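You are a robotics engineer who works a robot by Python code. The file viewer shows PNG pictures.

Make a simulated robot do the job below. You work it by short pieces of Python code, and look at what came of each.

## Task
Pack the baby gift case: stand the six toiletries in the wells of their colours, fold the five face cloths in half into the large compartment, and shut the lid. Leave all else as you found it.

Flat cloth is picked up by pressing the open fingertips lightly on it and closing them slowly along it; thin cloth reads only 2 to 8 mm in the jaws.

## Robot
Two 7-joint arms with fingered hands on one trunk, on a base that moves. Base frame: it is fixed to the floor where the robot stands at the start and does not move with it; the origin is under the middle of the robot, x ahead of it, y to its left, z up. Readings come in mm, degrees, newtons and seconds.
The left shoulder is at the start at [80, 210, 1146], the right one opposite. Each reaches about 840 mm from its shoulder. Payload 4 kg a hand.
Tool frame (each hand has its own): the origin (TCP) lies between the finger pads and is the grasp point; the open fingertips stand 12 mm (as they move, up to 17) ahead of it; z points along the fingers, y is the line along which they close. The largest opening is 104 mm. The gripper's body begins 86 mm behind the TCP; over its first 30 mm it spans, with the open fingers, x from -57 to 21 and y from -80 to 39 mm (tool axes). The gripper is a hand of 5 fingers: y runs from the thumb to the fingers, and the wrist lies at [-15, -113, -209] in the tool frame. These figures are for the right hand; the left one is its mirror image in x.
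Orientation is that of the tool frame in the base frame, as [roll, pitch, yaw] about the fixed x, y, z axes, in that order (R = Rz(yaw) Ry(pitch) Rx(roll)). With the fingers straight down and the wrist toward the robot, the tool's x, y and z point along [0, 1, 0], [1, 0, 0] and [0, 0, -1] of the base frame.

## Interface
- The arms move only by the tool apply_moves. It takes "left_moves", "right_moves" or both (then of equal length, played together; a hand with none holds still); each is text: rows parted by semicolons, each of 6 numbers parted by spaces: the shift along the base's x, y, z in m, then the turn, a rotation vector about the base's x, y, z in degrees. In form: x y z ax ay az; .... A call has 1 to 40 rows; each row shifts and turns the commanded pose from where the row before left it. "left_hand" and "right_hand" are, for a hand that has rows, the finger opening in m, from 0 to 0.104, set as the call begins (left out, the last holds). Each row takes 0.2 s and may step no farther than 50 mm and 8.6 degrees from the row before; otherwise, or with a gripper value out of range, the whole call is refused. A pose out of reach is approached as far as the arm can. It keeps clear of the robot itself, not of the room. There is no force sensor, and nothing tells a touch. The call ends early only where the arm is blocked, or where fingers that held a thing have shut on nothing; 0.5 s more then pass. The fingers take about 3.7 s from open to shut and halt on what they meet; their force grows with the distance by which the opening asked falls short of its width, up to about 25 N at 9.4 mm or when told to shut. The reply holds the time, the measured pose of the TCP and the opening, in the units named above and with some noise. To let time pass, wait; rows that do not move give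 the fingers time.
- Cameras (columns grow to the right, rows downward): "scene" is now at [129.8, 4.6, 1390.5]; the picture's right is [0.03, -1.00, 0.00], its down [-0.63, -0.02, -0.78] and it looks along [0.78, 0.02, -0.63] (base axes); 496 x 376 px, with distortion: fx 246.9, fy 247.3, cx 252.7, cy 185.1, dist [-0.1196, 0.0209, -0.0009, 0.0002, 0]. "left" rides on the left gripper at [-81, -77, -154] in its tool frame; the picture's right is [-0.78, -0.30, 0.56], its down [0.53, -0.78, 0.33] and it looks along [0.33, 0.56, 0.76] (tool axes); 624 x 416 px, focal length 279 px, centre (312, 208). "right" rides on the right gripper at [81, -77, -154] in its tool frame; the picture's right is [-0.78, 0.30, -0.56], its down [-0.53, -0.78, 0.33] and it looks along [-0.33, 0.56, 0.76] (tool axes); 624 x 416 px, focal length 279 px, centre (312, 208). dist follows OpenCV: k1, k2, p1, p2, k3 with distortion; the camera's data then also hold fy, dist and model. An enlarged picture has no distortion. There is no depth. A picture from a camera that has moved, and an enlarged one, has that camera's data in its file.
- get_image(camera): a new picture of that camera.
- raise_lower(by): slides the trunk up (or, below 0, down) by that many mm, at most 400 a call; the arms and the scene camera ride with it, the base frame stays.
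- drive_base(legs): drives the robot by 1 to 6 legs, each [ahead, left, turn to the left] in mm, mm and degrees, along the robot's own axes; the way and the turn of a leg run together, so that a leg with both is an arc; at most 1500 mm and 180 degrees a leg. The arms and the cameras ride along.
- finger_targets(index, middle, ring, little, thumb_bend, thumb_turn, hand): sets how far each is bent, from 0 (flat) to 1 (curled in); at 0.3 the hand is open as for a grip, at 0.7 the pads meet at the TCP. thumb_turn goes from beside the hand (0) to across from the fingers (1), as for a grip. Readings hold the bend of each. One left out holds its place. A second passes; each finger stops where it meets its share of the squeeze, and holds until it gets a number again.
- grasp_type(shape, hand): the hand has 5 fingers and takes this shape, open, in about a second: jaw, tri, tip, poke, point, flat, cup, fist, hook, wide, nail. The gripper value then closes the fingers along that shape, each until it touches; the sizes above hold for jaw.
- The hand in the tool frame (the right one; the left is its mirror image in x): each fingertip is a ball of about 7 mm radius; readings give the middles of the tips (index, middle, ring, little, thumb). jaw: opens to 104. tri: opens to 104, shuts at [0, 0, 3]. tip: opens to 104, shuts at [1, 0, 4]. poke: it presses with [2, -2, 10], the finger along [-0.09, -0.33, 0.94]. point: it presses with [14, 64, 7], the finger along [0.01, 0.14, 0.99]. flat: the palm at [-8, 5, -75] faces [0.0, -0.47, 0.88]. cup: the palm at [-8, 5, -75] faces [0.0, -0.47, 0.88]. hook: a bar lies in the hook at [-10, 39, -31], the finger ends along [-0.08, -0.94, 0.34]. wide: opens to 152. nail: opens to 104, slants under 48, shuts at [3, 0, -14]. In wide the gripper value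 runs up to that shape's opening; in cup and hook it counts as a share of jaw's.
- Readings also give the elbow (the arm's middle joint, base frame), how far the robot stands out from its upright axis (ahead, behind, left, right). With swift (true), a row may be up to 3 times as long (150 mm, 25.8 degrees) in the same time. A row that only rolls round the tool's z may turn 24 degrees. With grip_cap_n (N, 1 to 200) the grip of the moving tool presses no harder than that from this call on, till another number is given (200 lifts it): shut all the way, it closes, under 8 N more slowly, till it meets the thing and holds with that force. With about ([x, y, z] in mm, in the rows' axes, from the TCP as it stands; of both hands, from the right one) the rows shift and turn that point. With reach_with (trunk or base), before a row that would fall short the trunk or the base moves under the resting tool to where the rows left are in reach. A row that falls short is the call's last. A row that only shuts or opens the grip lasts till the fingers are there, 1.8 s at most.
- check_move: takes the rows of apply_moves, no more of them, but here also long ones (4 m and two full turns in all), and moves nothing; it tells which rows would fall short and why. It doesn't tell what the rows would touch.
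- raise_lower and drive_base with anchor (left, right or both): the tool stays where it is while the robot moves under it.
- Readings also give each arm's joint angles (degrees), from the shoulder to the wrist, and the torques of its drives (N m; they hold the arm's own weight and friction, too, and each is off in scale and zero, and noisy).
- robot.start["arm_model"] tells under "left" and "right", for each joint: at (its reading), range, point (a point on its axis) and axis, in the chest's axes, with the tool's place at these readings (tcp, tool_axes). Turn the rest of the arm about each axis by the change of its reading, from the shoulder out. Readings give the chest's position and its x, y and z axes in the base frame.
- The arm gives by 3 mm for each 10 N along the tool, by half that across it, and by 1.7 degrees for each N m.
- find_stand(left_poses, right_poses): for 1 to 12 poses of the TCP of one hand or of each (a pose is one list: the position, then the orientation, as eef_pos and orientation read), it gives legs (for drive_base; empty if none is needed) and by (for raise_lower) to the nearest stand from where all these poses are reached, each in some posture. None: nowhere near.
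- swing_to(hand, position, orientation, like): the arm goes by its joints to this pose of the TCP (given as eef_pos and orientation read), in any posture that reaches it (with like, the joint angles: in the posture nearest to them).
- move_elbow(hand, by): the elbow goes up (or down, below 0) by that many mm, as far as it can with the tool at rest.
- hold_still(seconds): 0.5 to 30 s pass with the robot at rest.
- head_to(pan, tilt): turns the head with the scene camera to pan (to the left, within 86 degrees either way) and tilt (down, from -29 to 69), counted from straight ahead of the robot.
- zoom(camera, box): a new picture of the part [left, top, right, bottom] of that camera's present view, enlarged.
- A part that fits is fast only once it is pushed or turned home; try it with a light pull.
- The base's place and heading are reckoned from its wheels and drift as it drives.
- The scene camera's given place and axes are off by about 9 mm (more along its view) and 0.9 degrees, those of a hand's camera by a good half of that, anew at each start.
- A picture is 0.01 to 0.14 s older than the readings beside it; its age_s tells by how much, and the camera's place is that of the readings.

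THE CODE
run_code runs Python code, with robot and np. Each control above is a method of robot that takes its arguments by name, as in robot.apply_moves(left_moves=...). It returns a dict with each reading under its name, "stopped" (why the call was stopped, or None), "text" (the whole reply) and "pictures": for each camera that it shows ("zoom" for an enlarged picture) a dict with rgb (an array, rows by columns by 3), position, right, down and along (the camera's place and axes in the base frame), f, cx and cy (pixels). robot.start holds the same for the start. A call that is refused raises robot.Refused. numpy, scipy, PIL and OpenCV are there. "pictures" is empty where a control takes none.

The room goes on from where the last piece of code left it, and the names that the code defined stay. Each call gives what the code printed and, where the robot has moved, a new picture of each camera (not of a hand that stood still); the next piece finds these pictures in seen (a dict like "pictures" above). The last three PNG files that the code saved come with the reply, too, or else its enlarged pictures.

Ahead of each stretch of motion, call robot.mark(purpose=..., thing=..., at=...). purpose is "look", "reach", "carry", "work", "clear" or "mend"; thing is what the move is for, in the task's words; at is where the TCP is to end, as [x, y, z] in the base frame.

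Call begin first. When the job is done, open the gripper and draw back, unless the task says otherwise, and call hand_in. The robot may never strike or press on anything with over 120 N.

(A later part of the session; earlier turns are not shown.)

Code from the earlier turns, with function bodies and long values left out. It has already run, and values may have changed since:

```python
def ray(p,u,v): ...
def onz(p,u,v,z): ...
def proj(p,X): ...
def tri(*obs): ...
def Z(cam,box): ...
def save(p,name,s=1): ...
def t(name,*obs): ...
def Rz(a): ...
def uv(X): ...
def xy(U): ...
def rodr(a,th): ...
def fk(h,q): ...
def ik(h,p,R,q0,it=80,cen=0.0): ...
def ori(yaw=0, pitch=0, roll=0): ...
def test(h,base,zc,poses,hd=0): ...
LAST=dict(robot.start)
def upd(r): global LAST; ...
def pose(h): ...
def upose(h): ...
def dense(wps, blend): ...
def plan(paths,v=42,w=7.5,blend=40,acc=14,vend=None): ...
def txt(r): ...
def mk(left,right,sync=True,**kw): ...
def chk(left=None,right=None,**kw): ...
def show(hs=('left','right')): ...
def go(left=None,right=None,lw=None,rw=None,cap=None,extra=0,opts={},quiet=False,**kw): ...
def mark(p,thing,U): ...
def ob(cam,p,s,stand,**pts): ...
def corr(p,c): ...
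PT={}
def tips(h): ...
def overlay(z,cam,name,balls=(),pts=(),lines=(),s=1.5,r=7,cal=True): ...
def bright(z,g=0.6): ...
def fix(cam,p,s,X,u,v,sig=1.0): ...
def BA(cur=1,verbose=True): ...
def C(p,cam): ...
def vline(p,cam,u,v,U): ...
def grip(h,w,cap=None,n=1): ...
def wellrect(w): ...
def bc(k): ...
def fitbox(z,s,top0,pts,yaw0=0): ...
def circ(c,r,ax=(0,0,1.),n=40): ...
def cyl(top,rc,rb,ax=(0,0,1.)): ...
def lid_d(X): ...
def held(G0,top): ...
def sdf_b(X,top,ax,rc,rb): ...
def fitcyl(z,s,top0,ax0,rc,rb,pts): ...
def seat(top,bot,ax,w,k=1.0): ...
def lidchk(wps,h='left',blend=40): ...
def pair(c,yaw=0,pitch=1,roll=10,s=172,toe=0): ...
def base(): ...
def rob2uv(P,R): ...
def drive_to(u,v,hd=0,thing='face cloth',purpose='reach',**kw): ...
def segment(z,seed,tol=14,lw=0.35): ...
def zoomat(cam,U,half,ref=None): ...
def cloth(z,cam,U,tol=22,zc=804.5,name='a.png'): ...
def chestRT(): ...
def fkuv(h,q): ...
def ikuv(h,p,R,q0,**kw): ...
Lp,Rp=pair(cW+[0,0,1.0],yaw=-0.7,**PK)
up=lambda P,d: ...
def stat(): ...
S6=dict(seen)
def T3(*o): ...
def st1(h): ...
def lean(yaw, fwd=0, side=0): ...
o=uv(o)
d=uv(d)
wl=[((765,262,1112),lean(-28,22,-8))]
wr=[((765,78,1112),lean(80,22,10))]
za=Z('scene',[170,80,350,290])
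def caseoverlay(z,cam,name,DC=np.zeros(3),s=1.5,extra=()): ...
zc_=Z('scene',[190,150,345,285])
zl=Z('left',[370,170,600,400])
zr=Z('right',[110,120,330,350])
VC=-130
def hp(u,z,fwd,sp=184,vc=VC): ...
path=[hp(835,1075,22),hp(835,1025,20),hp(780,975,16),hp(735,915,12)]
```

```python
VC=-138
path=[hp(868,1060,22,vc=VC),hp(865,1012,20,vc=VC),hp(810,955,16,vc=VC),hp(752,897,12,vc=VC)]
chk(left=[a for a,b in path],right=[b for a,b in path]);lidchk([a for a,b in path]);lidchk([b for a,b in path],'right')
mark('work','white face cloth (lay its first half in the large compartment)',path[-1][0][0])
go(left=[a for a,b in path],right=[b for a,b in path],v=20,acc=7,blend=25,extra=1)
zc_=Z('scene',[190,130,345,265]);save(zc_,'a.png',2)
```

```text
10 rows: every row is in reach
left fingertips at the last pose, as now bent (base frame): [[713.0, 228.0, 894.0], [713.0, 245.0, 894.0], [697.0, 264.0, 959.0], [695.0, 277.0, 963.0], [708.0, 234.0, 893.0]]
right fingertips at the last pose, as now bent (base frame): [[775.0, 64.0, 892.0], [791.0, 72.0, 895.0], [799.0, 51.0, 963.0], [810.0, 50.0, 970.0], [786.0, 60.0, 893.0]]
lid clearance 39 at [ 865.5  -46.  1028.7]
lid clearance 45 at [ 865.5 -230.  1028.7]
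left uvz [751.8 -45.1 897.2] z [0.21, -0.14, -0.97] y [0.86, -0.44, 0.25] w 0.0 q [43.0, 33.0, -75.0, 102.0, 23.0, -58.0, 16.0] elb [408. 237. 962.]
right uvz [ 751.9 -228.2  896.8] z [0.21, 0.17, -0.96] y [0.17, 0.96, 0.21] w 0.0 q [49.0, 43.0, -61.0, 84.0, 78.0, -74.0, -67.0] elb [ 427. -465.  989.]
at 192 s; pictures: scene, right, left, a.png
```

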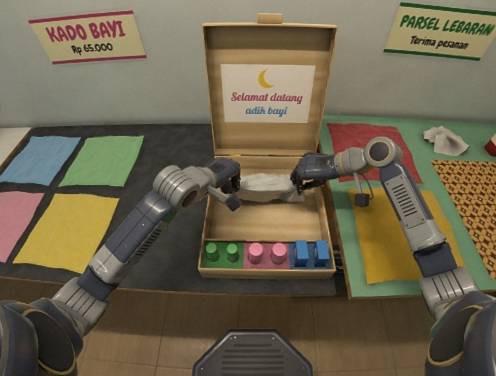

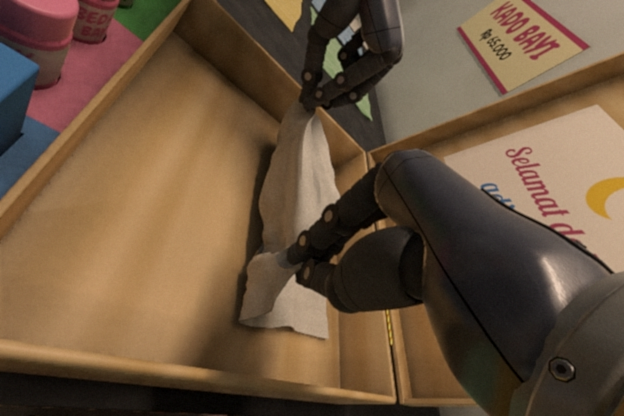

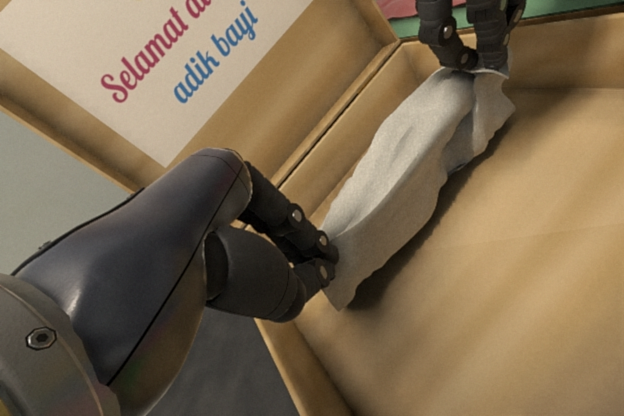

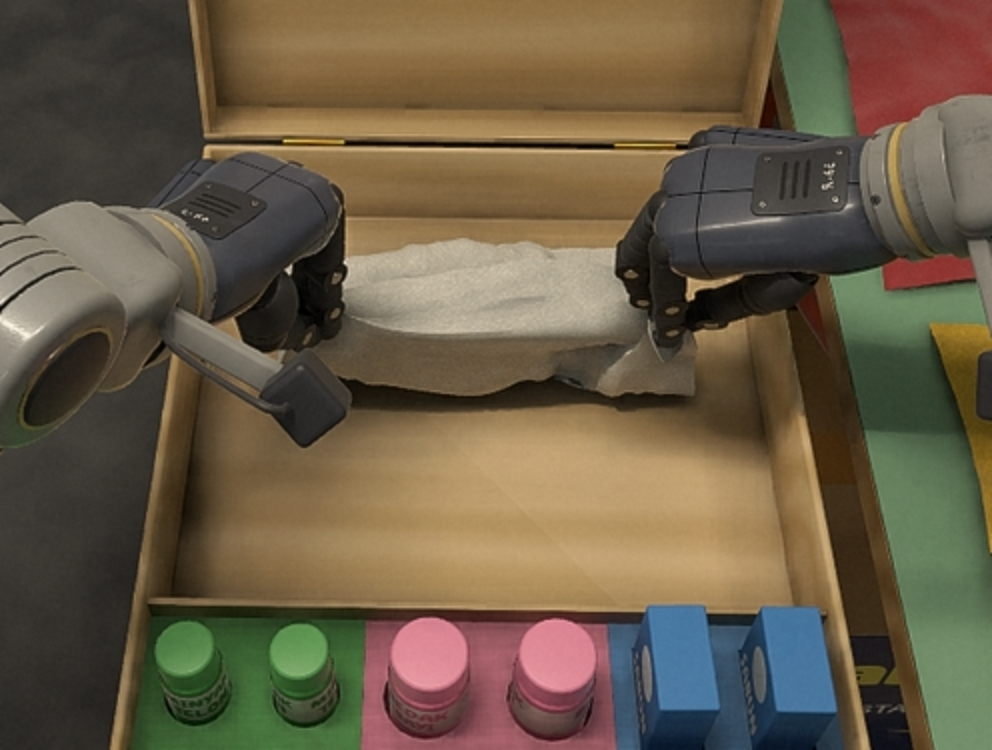

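```python
zr=Z('right',[220,160,380,360]);save(bright(zr,0.8),'a.png',1.5)
print('far R corner',uv(onz(C(seen['right'],'right'),329,338,807)),'near R',uv(onz(C(seen['right'],'right'),239,323,812)))
print('far edge scene',uv(onz(C(zc_,'scene'),590/2,249/2,807)),uv(onz(C(zc_,'scene'),365/2,255/2,807)))
print('strip',T3((zc_,'scene',2,465,238),(seen['left'],'left',1,380,127)))
print('near', uv(onz(C(zc_,'scene'),694/2,396/2,812)),uv(onz(C(zc_,'scene'),450/2,396/2,815)))
```

```text
far R corner [ 875.4 -242.7  807. ] near R [ 758.4 -252.5  812. ]
far edge scene [ 873.  -204.2  807. ] [867.4 -65.  807. ]
strip (array([ 758.7, -126.8,  934.5]), [11.9, 11.9])
near [ 760.8 -254.2  812. ] [ 757.9 -116.4  815. ]
at 192 s; pictures: a.png
```

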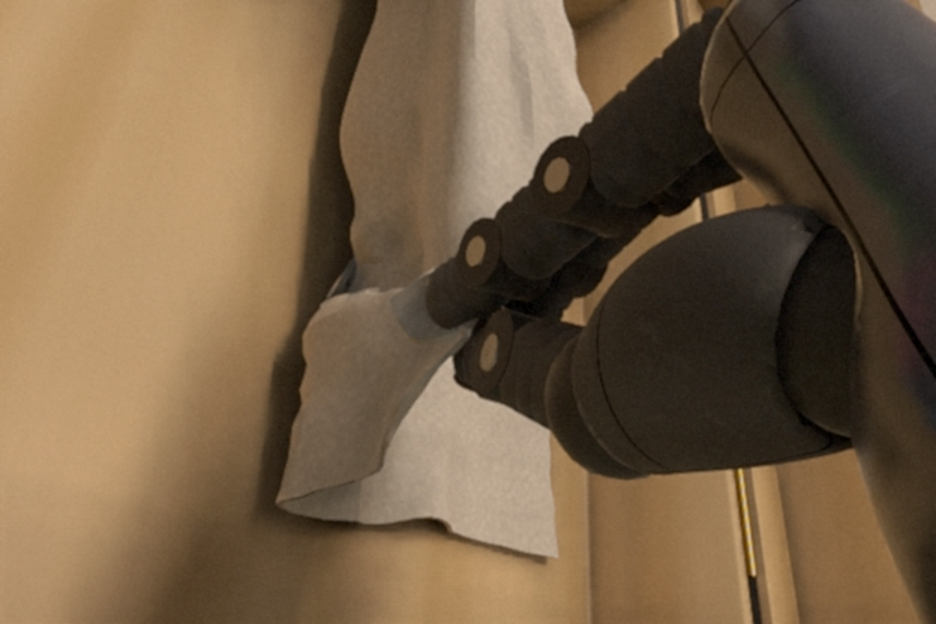

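```python
wl=[((785,-45,868),lean(-28,6,-5)),((814,-44,829),lean(-25,0,-3))]
wr=[((788,-228,868),lean(80,6,4)),((820,-227,829),lean(80,0,-2))]
chk(left=wl,right=wr)
mark('work','white face cloth (fold its second half over the first)',wl[-1][0])
go(left=wl,right=wr,v=14,acc=6,blend=20,extra=1)
zc_=Z('scene',[205,150,325,240]);save(zc_,'a.png',2)
zr=Z('right',[200,60,400,360]);save(bright(zr,0.8),'b.png',1.5)
zl=Z('left',[280,30,560,350]);save(bright(zl,0.8),'c.png',1.5)
```

```text
5 rows: every row is in reach
left fingertips at the last pose, as now bent (base frame): [[770.0, 252.0, 826.0], [769.0, 269.0, 826.0], [769.0, 288.0, 893.0], [767.0, 300.0, 898.0], [764.0, 258.0, 827.0]]
right fingertips at the last pose, as now bent (base frame): [[837.0, 89.0, 826.0], [854.0, 98.0, 824.0], [870.0, 95.0, 894.0], [882.0, 97.0, 899.0], [849.0, 86.0, 826.0]]
left uvz [814.1 -44.8 828.7] z [-0.0, -0.05, -1.0] y [0.91, -0.42, 0.02] w 0.0 q [25.0, 46.0, -68.0, 74.0, 35.0, -56.0, 15.0] elb [ 487.  221. 1003.]
right uvz [ 819.9 -226.3  830.6] z [-0.0, -0.03, -1.0] y [0.17, 0.98, -0.03] w 0.0 q [25.0, 57.0, -59.0, 48.0, 79.0, -74.0, -71.0] elb [ 526. -426. 1044.]
at 194 s; pictures: scene, right, left, a.png, b.png, c.png
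```

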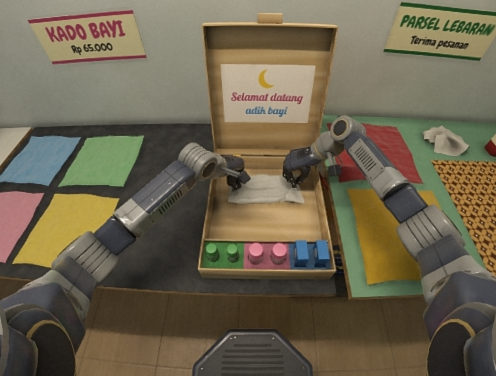

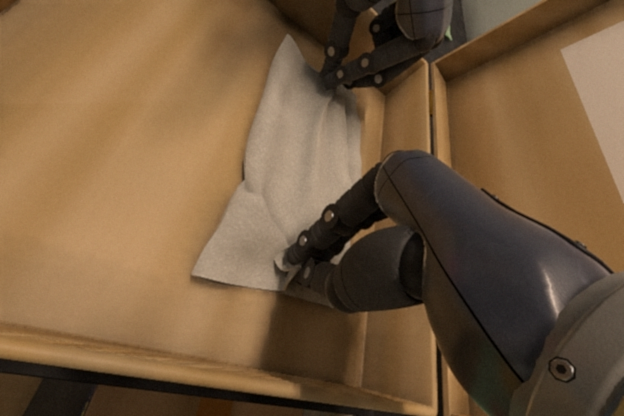

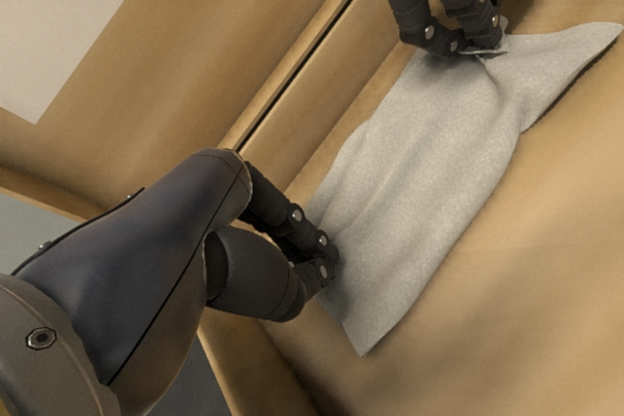

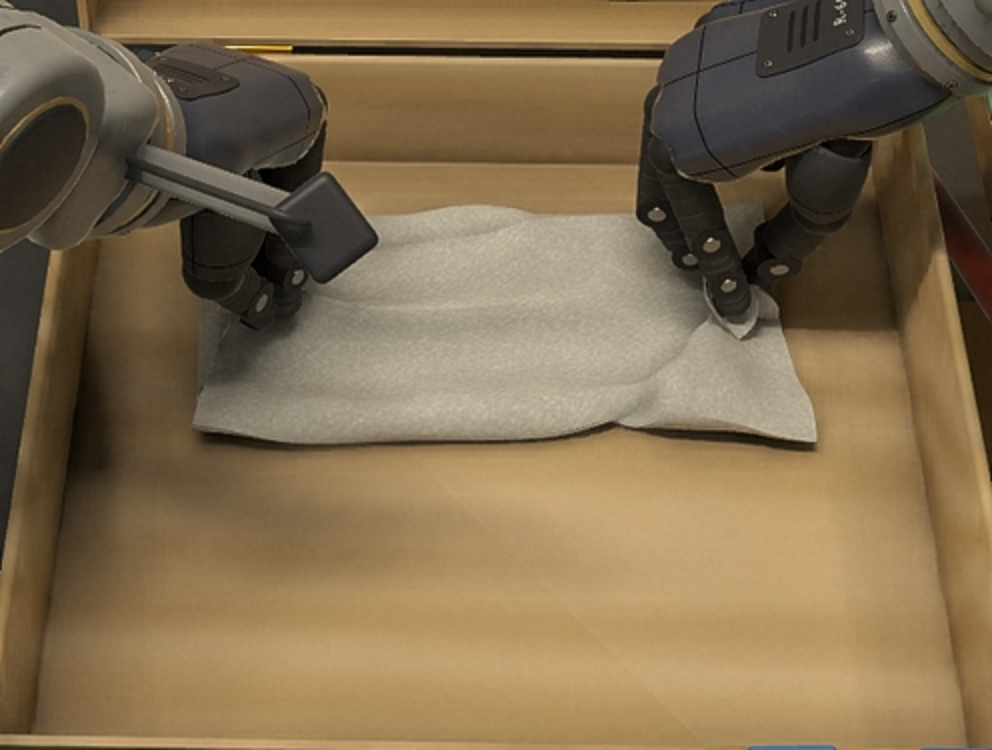

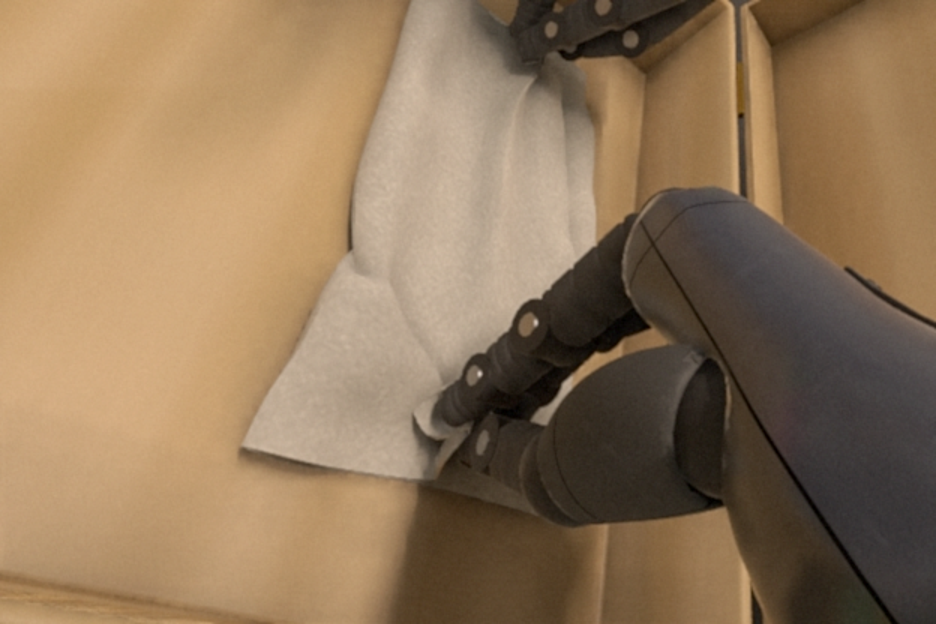

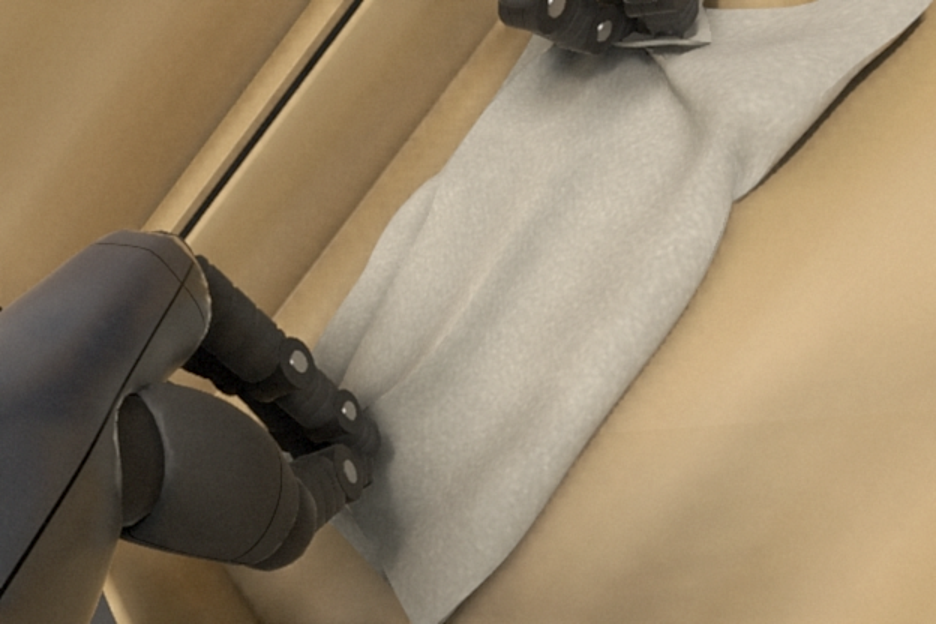

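```python
go(left=[((818,-42,829),lean(-25,0,-3))],right=[((834,-228,833),lean(80,0,-2))],v=8,acc=5,quiet=True)
mark('clear','white face cloth in the large compartment',(790,-40,930))
r=upd(robot.apply_moves(left_moves=txt(np.zeros((5,6))),right_moves=txt(np.zeros((5,6))),left_hand=0.034,right_hand=0.030));print(r['stopped'],r['left_width'],r['right_width'])
PK=dict(pitch=0.8,roll=0,s=176,toe=16)
La,Ra=pair((700,-108,950),**{**PK,'pitch':6,'s':240})
go(left=[((822,-42,870),lean(-25,2,-3)),((780,-20,935),lean(-20,5,0)),La],right=[((840,-228,875),lean(80,2,-2)),((790,-230,940),lean(55,5,0)),Ra],v=30,acc=8,blend=25)
zc_=Z('scene',[205,150,325,240]);save(zc_,'a.png',2)
```

```text
None 35.7 31.0
left uvz [699.9  11.  950.2] z [0.1, -0.03, -0.99] y [0.96, -0.27, 0.1] w 35.5 q [46.0, 40.0, -73.0, 117.0, 23.0, -84.0, 28.0] elb [420. 261. 981.]
right uvz [ 700.  -228.1  950.7] z [0.1, 0.02, -0.99] y [0.96, 0.27, 0.1] w 31.0 q [51.0, 36.0, -71.0, 118.0, 24.0, -84.0, 22.0] elb [ 403. -451.  969.]
at 200 s; pictures: scene, right, left, a.png
```

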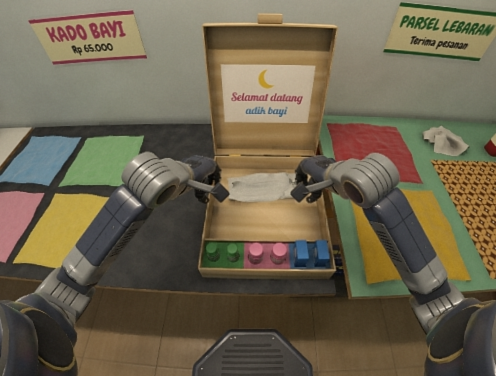

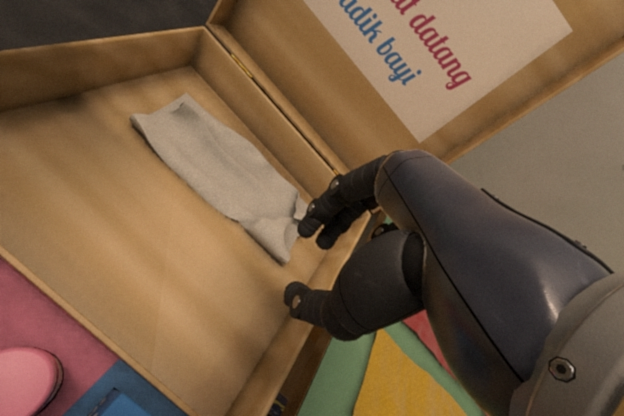

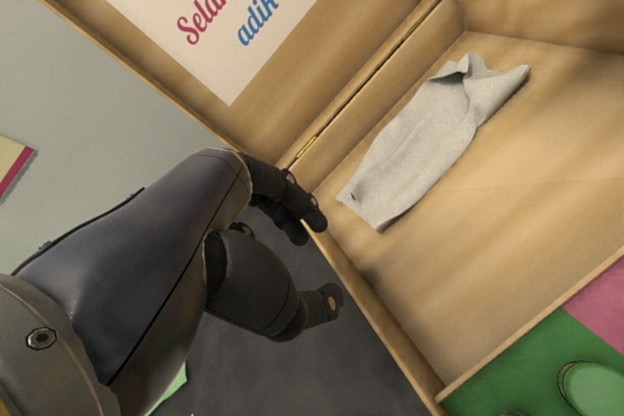

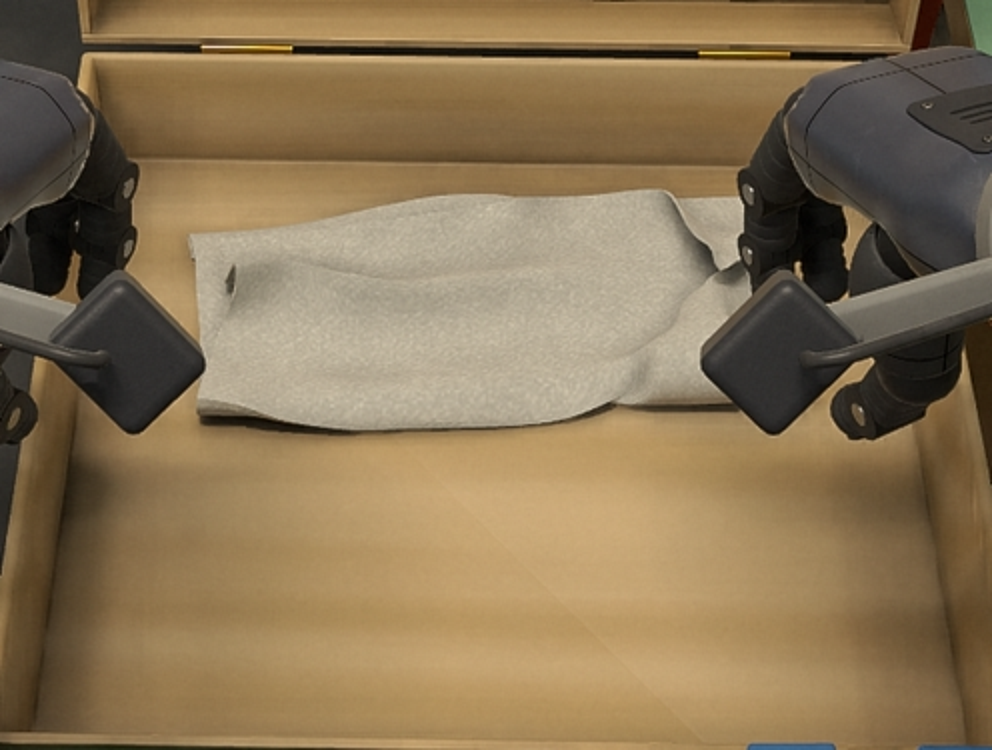

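```python
S10=dict(seen)
zl=Z('left',[400,35,550,145]);zr=Z('right',[115,75,265,185]);zl2=Z('left',[320,140,440,240]);zr2=Z('right',[205,160,345,280])
save(bright(zl,0.9),'a.png',1.5);save(bright(zr,0.7),'b.png',1.5);save(bright(zr2,0.7),'c.png',1.5)
```

```text
at 200 s; pictures: a.png, b.png, c.png
```

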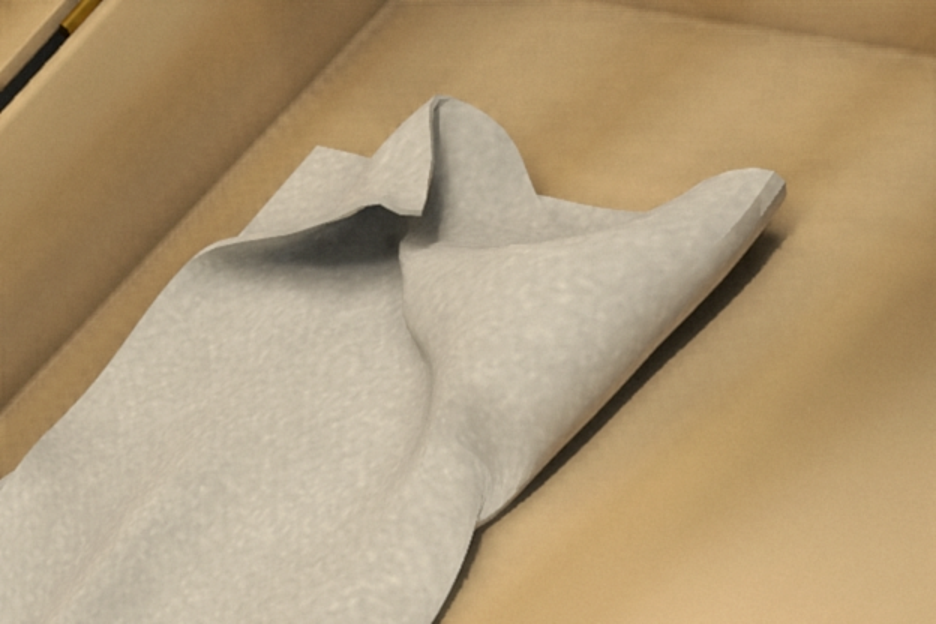

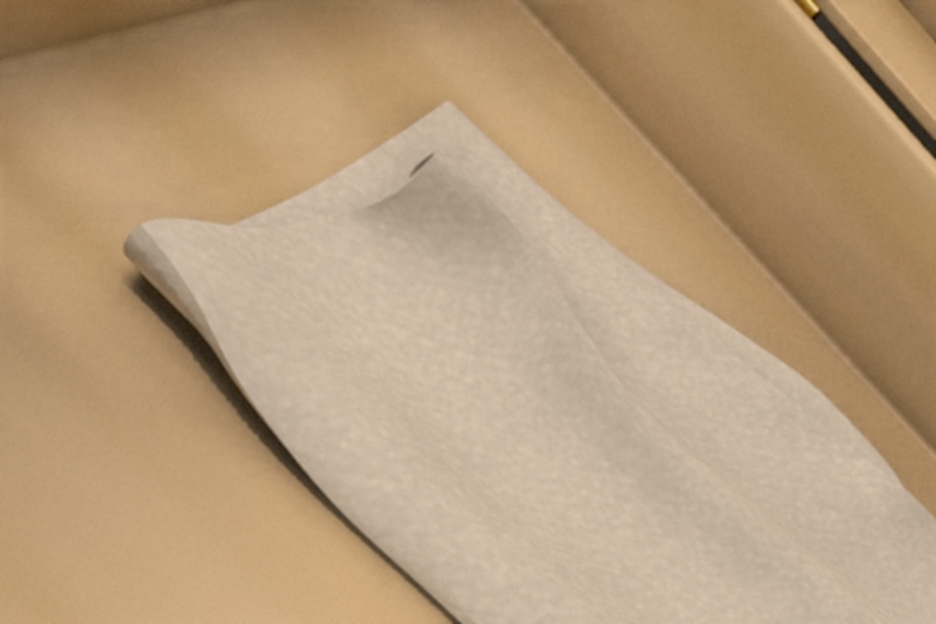

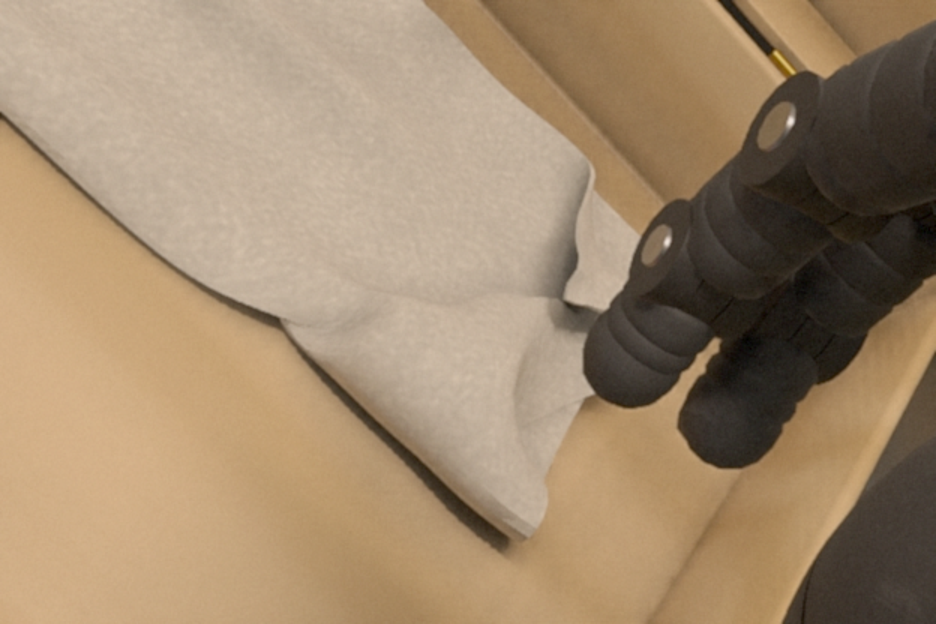

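```python
print('B',T3((zl,'left',1.5,417,215),(zr2,'right',1.5,566,298)))
print('B ridge far',T3((zl,'left',1.5,205,250),(zr2,'right',1.5,590,168),(zc_,'scene',2,668,192)))
print('C',uv(onz(C(zl,'left'),320/1.5,147/1.5,808)))
print('fold R',T3((zl,'left',1.5,783,182),(zr2,'right',1.5,527,540)))
print('hump',uv(onz(C(zl,'left'),440/1.5,97/1.5,835)),uv(onz(C(zl,'left'),440/1.5,97/1.5,845)))
print('far L',T3((zr,'right',1.5,447,101),(zc_,'scene',2,191,235)))
print('fold L',T3((zr,'right',1.5,126,245),(zc_,'scene',2,198,412)))
save(bright(zl2,0.8),'a.png',1.5);zs=Z('scene',[222,165,262,210]);save(zs,'b.png',2)
```

```text
B (array([ 824.2, -221.3,  828.5]), [0.4, 0.4])
B ridge far (array([ 869.6, -205.2,  821. ]), [0.4, 0.9, 0.5])
C [ 878.9 -245.2  808. ]
fold R (array([ 773.8, -251.7,  819. ]), [0.8, 0.8])
hump [ 836.5 -242.1  835. ] [ 827.1 -234.3  845. ]
far L (array([858.7, -11.1, 806.2]), [0.1, 0.1])
fold L (array([766.8, -20.9, 813.8]), [0.4, 0.4])
at 200 s; pictures: a.png, b.png
```

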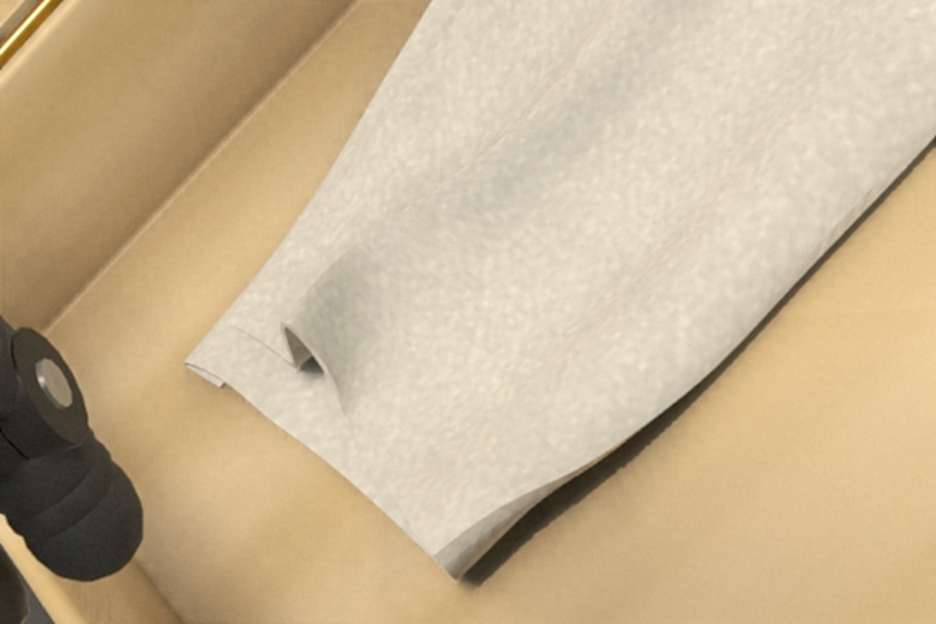

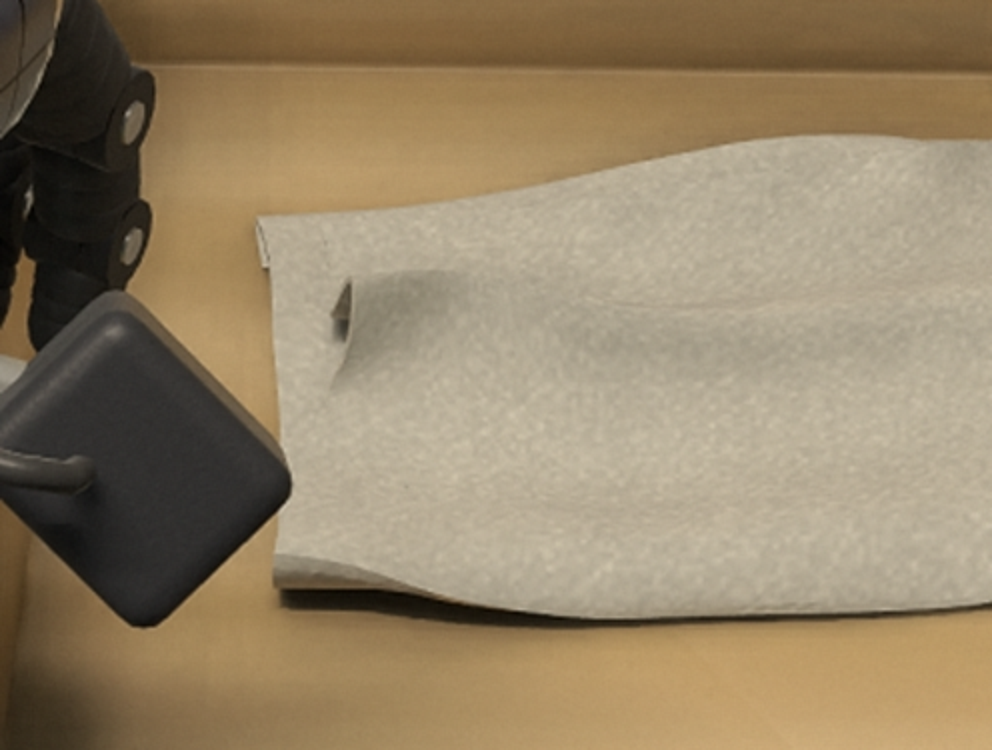

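```python
RS=ori(-26,22,0)
wl=[((760,-130,915),ori(-22,15,0)),((798,-201,860),RS),((802,-203,826),RS)]
wr=[((670,-320,975),ori(16,8,0)),((650,-400,985),ori(16,8,0)),((648,-410,985),ori(16,8,0))]
chk(left=wl+[((872,-239,823),RS)],right=wr+[wr[-1]]);lidchk(wl+[((872,-239,823),RS)])
mark('mend','white face cloth (smooth its curled corner)',(872,-239,823))
go(left=wl,right=wr,lw=0,v=30,vend=7,blend=25,extra=1)
zl=Z('left',[230,150,430,330]);save(bright(zl,0.8),'a.png',1.5)
```

```text
11 rows: every row is in reach
left fingertips at the last pose, as now bent (base frame): [[921.0, 89.0, 828.0], [922.0, 107.0, 828.0], [872.0, 127.0, 872.0], [870.0, 138.0, 877.0], [876.0, 102.0, 811.0]]
right fingertips at the last pose, as now bent (base frame): [[766.0, -121.0, 984.0], [776.0, -134.0, 984.0], [757.0, -170.0, 1039.0], [762.0, -179.0, 1045.0], [736.0, -155.0, 978.0]]
lid clearance 0 at [ 868.5 -237.2  823.1]
left uvz [ 801.5 -203.3  825.4] z [0.34, -0.16, -0.93] y [0.83, -0.4, 0.37] w 0.0 q [5.0, 39.0, -70.0, 70.0, -7.0, -40.0, 53.0] elb [486. 149. 978.]
right uvz [ 648.2 -409.1  985. ] z [0.13, 0.04, -0.99] y [0.95, 0.28, 0.14] w 31.0 q [88.0, 36.0, -61.0, 121.0, 55.0, -87.0, -12.0] elb [ 299. -477.  968.]
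at 205 s; pictures: scene, right, left, a.png
```

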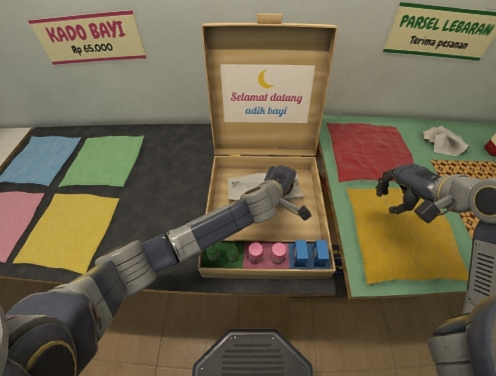

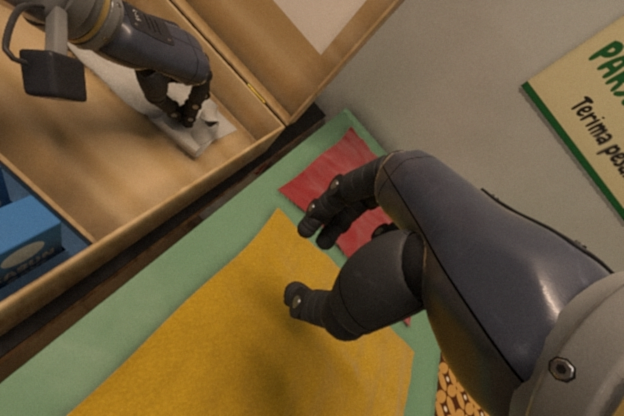

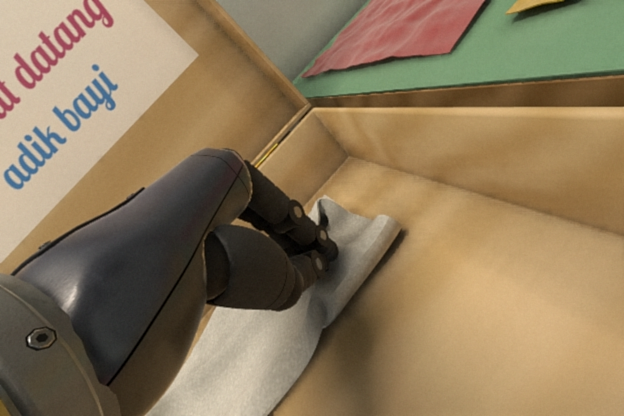

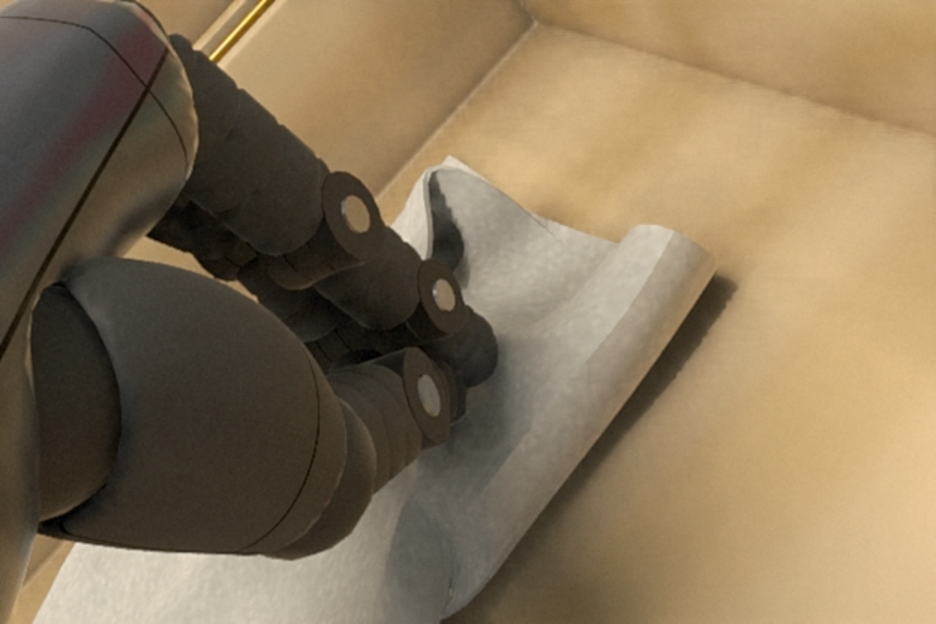

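```python
RS2=ori(-12,28,0)
go(left=[((835,-223,824.5),ori(-20,25,0)),((862,-241,825),RS2)],v=12,acc=6)
zr=Z('right',[150,70,270,170]);save(bright(zr,0.7),'a.png',1.5)
go(left=[((858,-243,870),RS2),((790,-170,935),ori(-14,15,0)),((720,-20,955),ori(-16,8,0))],v=35,acc=9,blend=25,lw=46)
zs=Z('scene',[250,160,320,215]);save(zs,'b.png',2)
zl=Z('left',[370,30,540,160]);save(zl,'c.png',1.5)
```

```text
left uvz [ 862.4 -241.   826.1] z [0.46, -0.1, -0.88] y [0.86, -0.18, 0.47] w 0.0 q [-17.0, 47.0, -59.0, 47.0, -26.0, -44.0, 81.0] elb [ 513.   70. 1003.]
left uvz [719.3 -20.2 955. ] z [0.14, -0.04, -0.99] y [0.95, -0.27, 0.14] w 44.5 q [31.0, 33.0, -59.0, 113.0, 15.0, -85.0, 24.0] elb [428. 208. 959.]
at 212 s; pictures: scene, left, a.png, b.png, c.png
```

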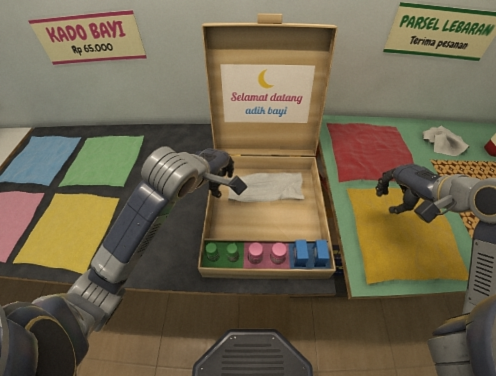

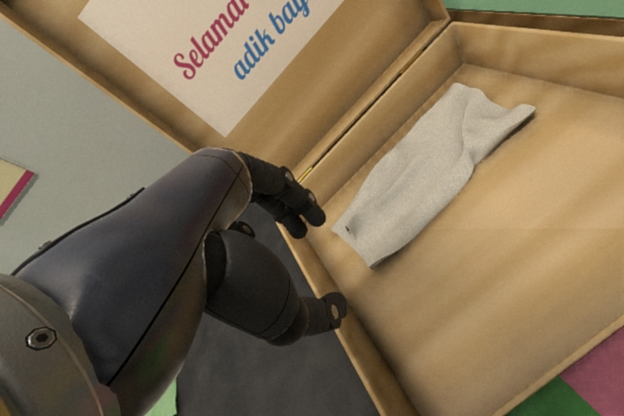

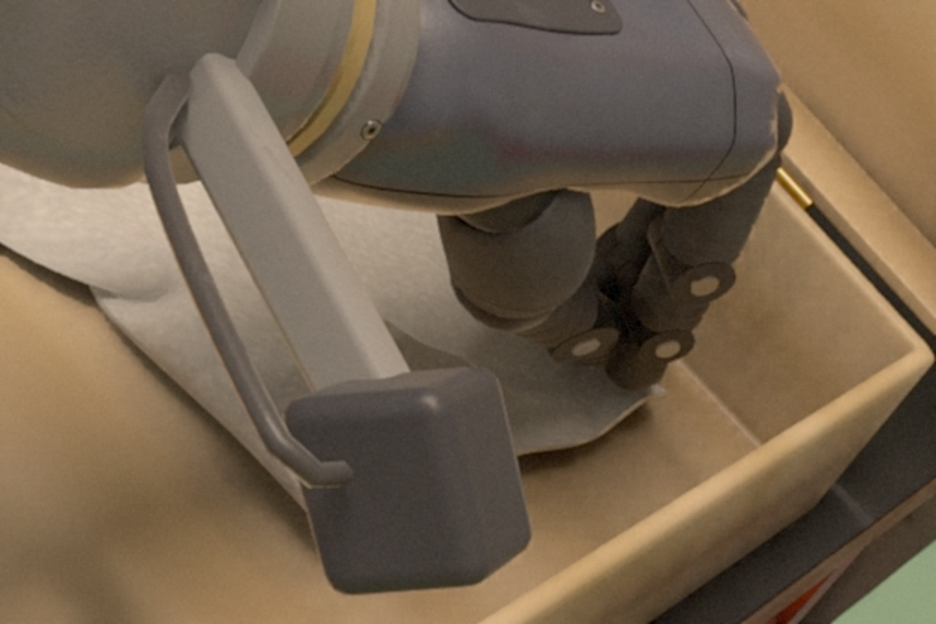

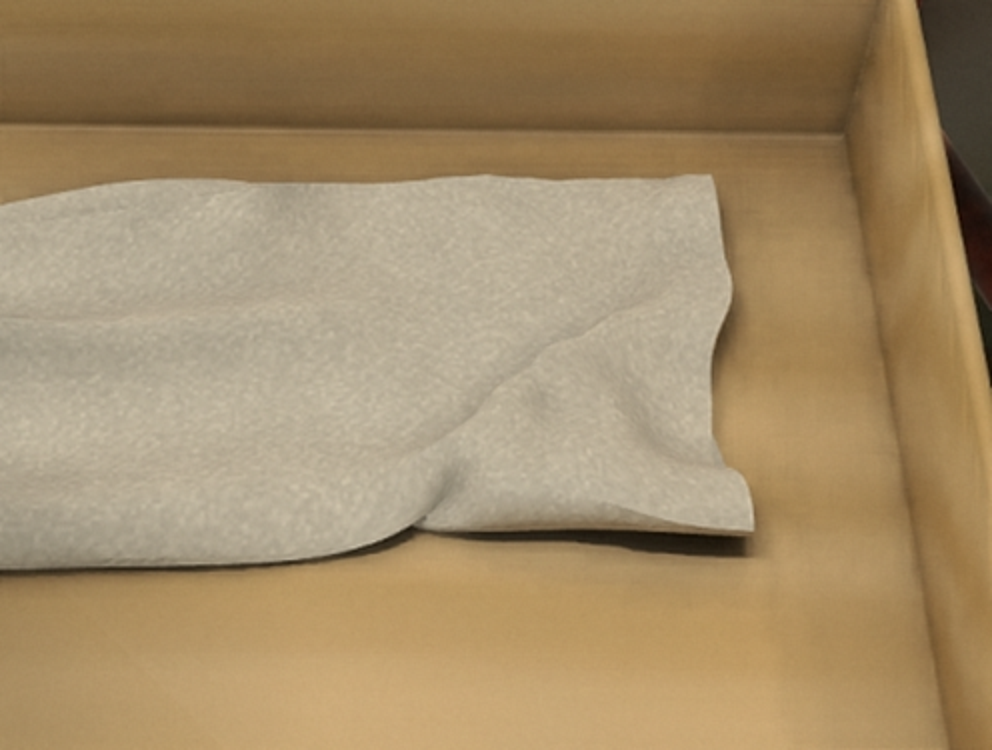

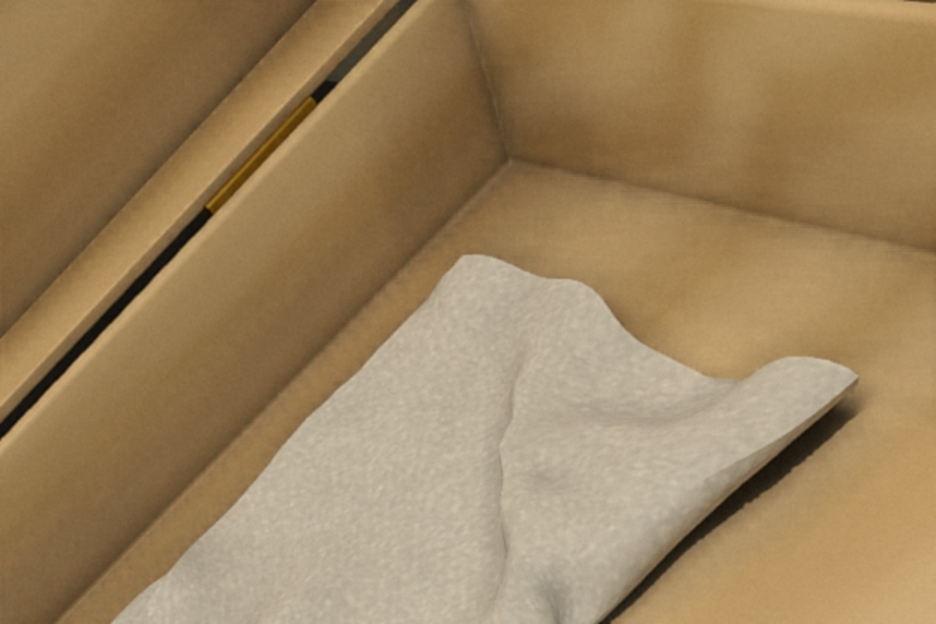

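```python
CL={}
for n,U in dict(pink=(655,750,804),blue=(940,745,804),green=(945,465,804)).items():
    try: print(n);CL[n]=cloth(S6['scene'],'scene',U,tol=20,name='x.png')
    except Exception as e:print(e)
b,h=base()
La,Ra=pair((650,b[1],960),pitch=6,roll=0,s=330,toe=9)
mark('reach','yellow face cloth',(655,560,813))
go(left=[La],right=[Ra],rw=46,v=35,quiet=True)
drive_to(226,468,0,'yellow face cloth')
zw=zoomat('scene',(655,465,804),165);CL['yellow']=cloth(zw,'scene',(655,465,804),tol=24)
```

```text
pink
{'FL': [785.0, 873.0], 'FR': [785.0, 633.0], 'NR': [538.0, 634.0], 'NL': [538.0, 873.0]} centre [661.4 753.2 804.5] yaw -0.0
mid u at v=+100,+50,0,-50,-100: [[2.0, 244.0], [6.0, 244.0], [6.0, 252.0], [5.0, 245.0], [1.0, 245.0]] mid v [ -5. 250.]
blue
{'FL': [1088.0, 868.0], 'FR': [1069.0, 617.0], 'NR': [821.0, 630.0], 'NL': [833.0, 873.0]} centre [952.7 747.2 804.5] yaw -3.5
mid u at v=+100,+50,0,-50,-100: [[3.0, 250.0], [4.0, 248.0], [3.0, 250.0], [7.0, 244.0], [1.0, 244.0]] mid v [ -2. 253.]
green
{'FL': [1061.0, 578.0], 'FR': [1065.0, 340.0], 'NR': [822.0, 343.0], 'NL': [821.0, 580.0]} centre [942.3 460.3 804.5] yaw 0.6
mid u at v=+100,+50,0,-50,-100: [[4.0, 242.0], [8.0, 242.0], [6.0, 241.0], [7.0, 246.0], [1.0, 243.0]] mid v [ -4. 250.]
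base (array([226.5, 469.2,   0. ]), 0.1999999999999993) None
{'FL': [784.0, 591.0], 'FR': [769.0, 345.0], 'NR': [522.0, 363.0], 'NL': [535.0, 609.0]} centre [652.6 477.2 804.5] yaw -3.3
mid u at v=+100,+50,0,-50,-100: [[2.0, 247.0], [5.0, 246.0], [6.0, 252.0], [5.0, 245.0], [1.0, 247.0]] mid v [ -4. 252.]
at 217 s; pictures: scene, right, left, x.png, a.png
```

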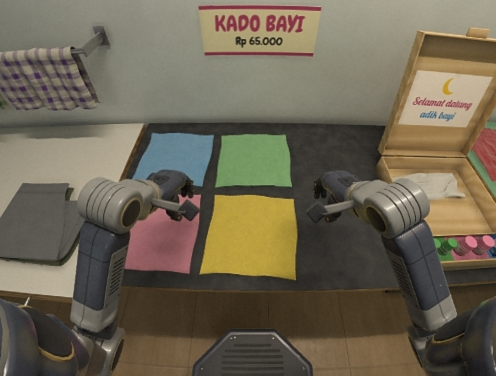

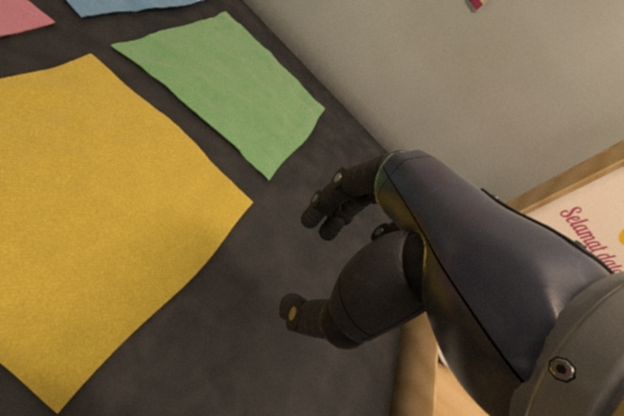

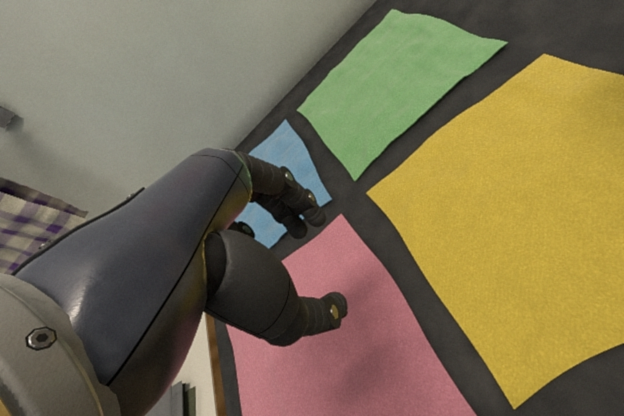

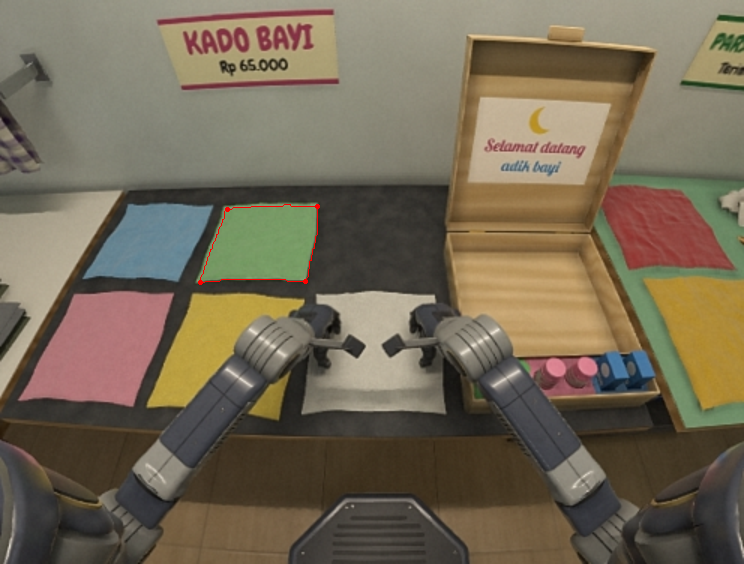

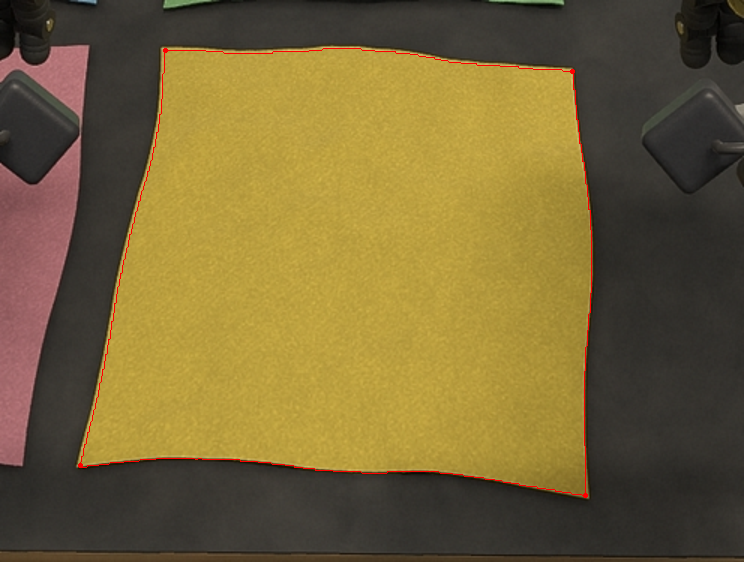

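```python
PK=dict(pitch=0.8,roll=0,s=194,toe=9)
def pick(name,zt=812.7,du=1.0,w=46):
    global Lp,Rp,cc
    cc=CL[name];c=cc['c']+Rz(cc['yaw'])@[du,-1.5,0];c[2]=zt
    Lp,Rp=pair(c,yaw=cc['yaw'],**PK)
    mark('reach',name+' face cloth',Lp[0])
    go(left=[up(Lp,[0,0,45]),Lp],right=[up(Rp,[0,0,45]),Rp],lw=w,rw=w,v=36,vend=5,extra=1,quiet=True);stat()
def close(name):
    mark('work',name+' face cloth (pinch its middle line)',Lp[0])
    go(left=[Lp],right=[Rp],lw=0,rw=0,cap=200,extra=9,sync=False,quiet=True);stat()
    print(np.array(LAST['left_fingertips'])[[0,1,4]].tolist(),np.array(LAST['right_fingertips'])[[0,1,4]].tolist())
def inspect():
    global zw,zl,zr
    zw=zoomat('scene',cc['c'],165);K=cc['K']
    overlay(zw,'scene','a.png',lines=[np.array([xy(b) for b in cc['B']])])
    zl=Z('left',[300,0,624,300]);zr=Z('right',[0,0,324,300]);save(bright(zl,0.9),'b.png',1.3);save(bright(zr,0.8),'c.png',1.3)
pick('yellow');close('yellow');inspect()
```

```text
left cmd-z 812.7 z 813.2 w 44.3 tips z [808.2 810.1 808.5] tq [0.6, 1.17, 0.62, 4.41, -0.11, 0.84, 0.15]
right cmd-z 812.7 z 812.8 w 45.8 tips z [809.5 809.  808.6] tq [-0.33, 1.92, 2.28, 6.66, -0.33, 0.17, -0.04]
STOPPED stopped in row 2 (right hand): the held thing left the tool; the commanded pose is now the measured one
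left cmd-z 812.7 z 813.4 w 0.0 tips z [810.2 810.1 810.6] tq [0.63, 0.35, 0.8, 4.64, 0.01, 1.07, 0.12]
right cmd-z 812.7 z 812.3 w 0.0 tips z [809.2 811.7 811.4] tq [-0.05, 2.08, 2.09, 6.7, -0.43, 0.33, 0.0]
[[-10.0, -0.1, 3.2], [8.8, -0.9, 3.3], [0.3, 0.2, 2.8]] [[9.1, -1.1, 3.1], [-10.0, -7.0, 0.5], [0.6, -6.8, 0.8]]
at 222 s; pictures: scene, right, left, a.png, b.png, c.png
```

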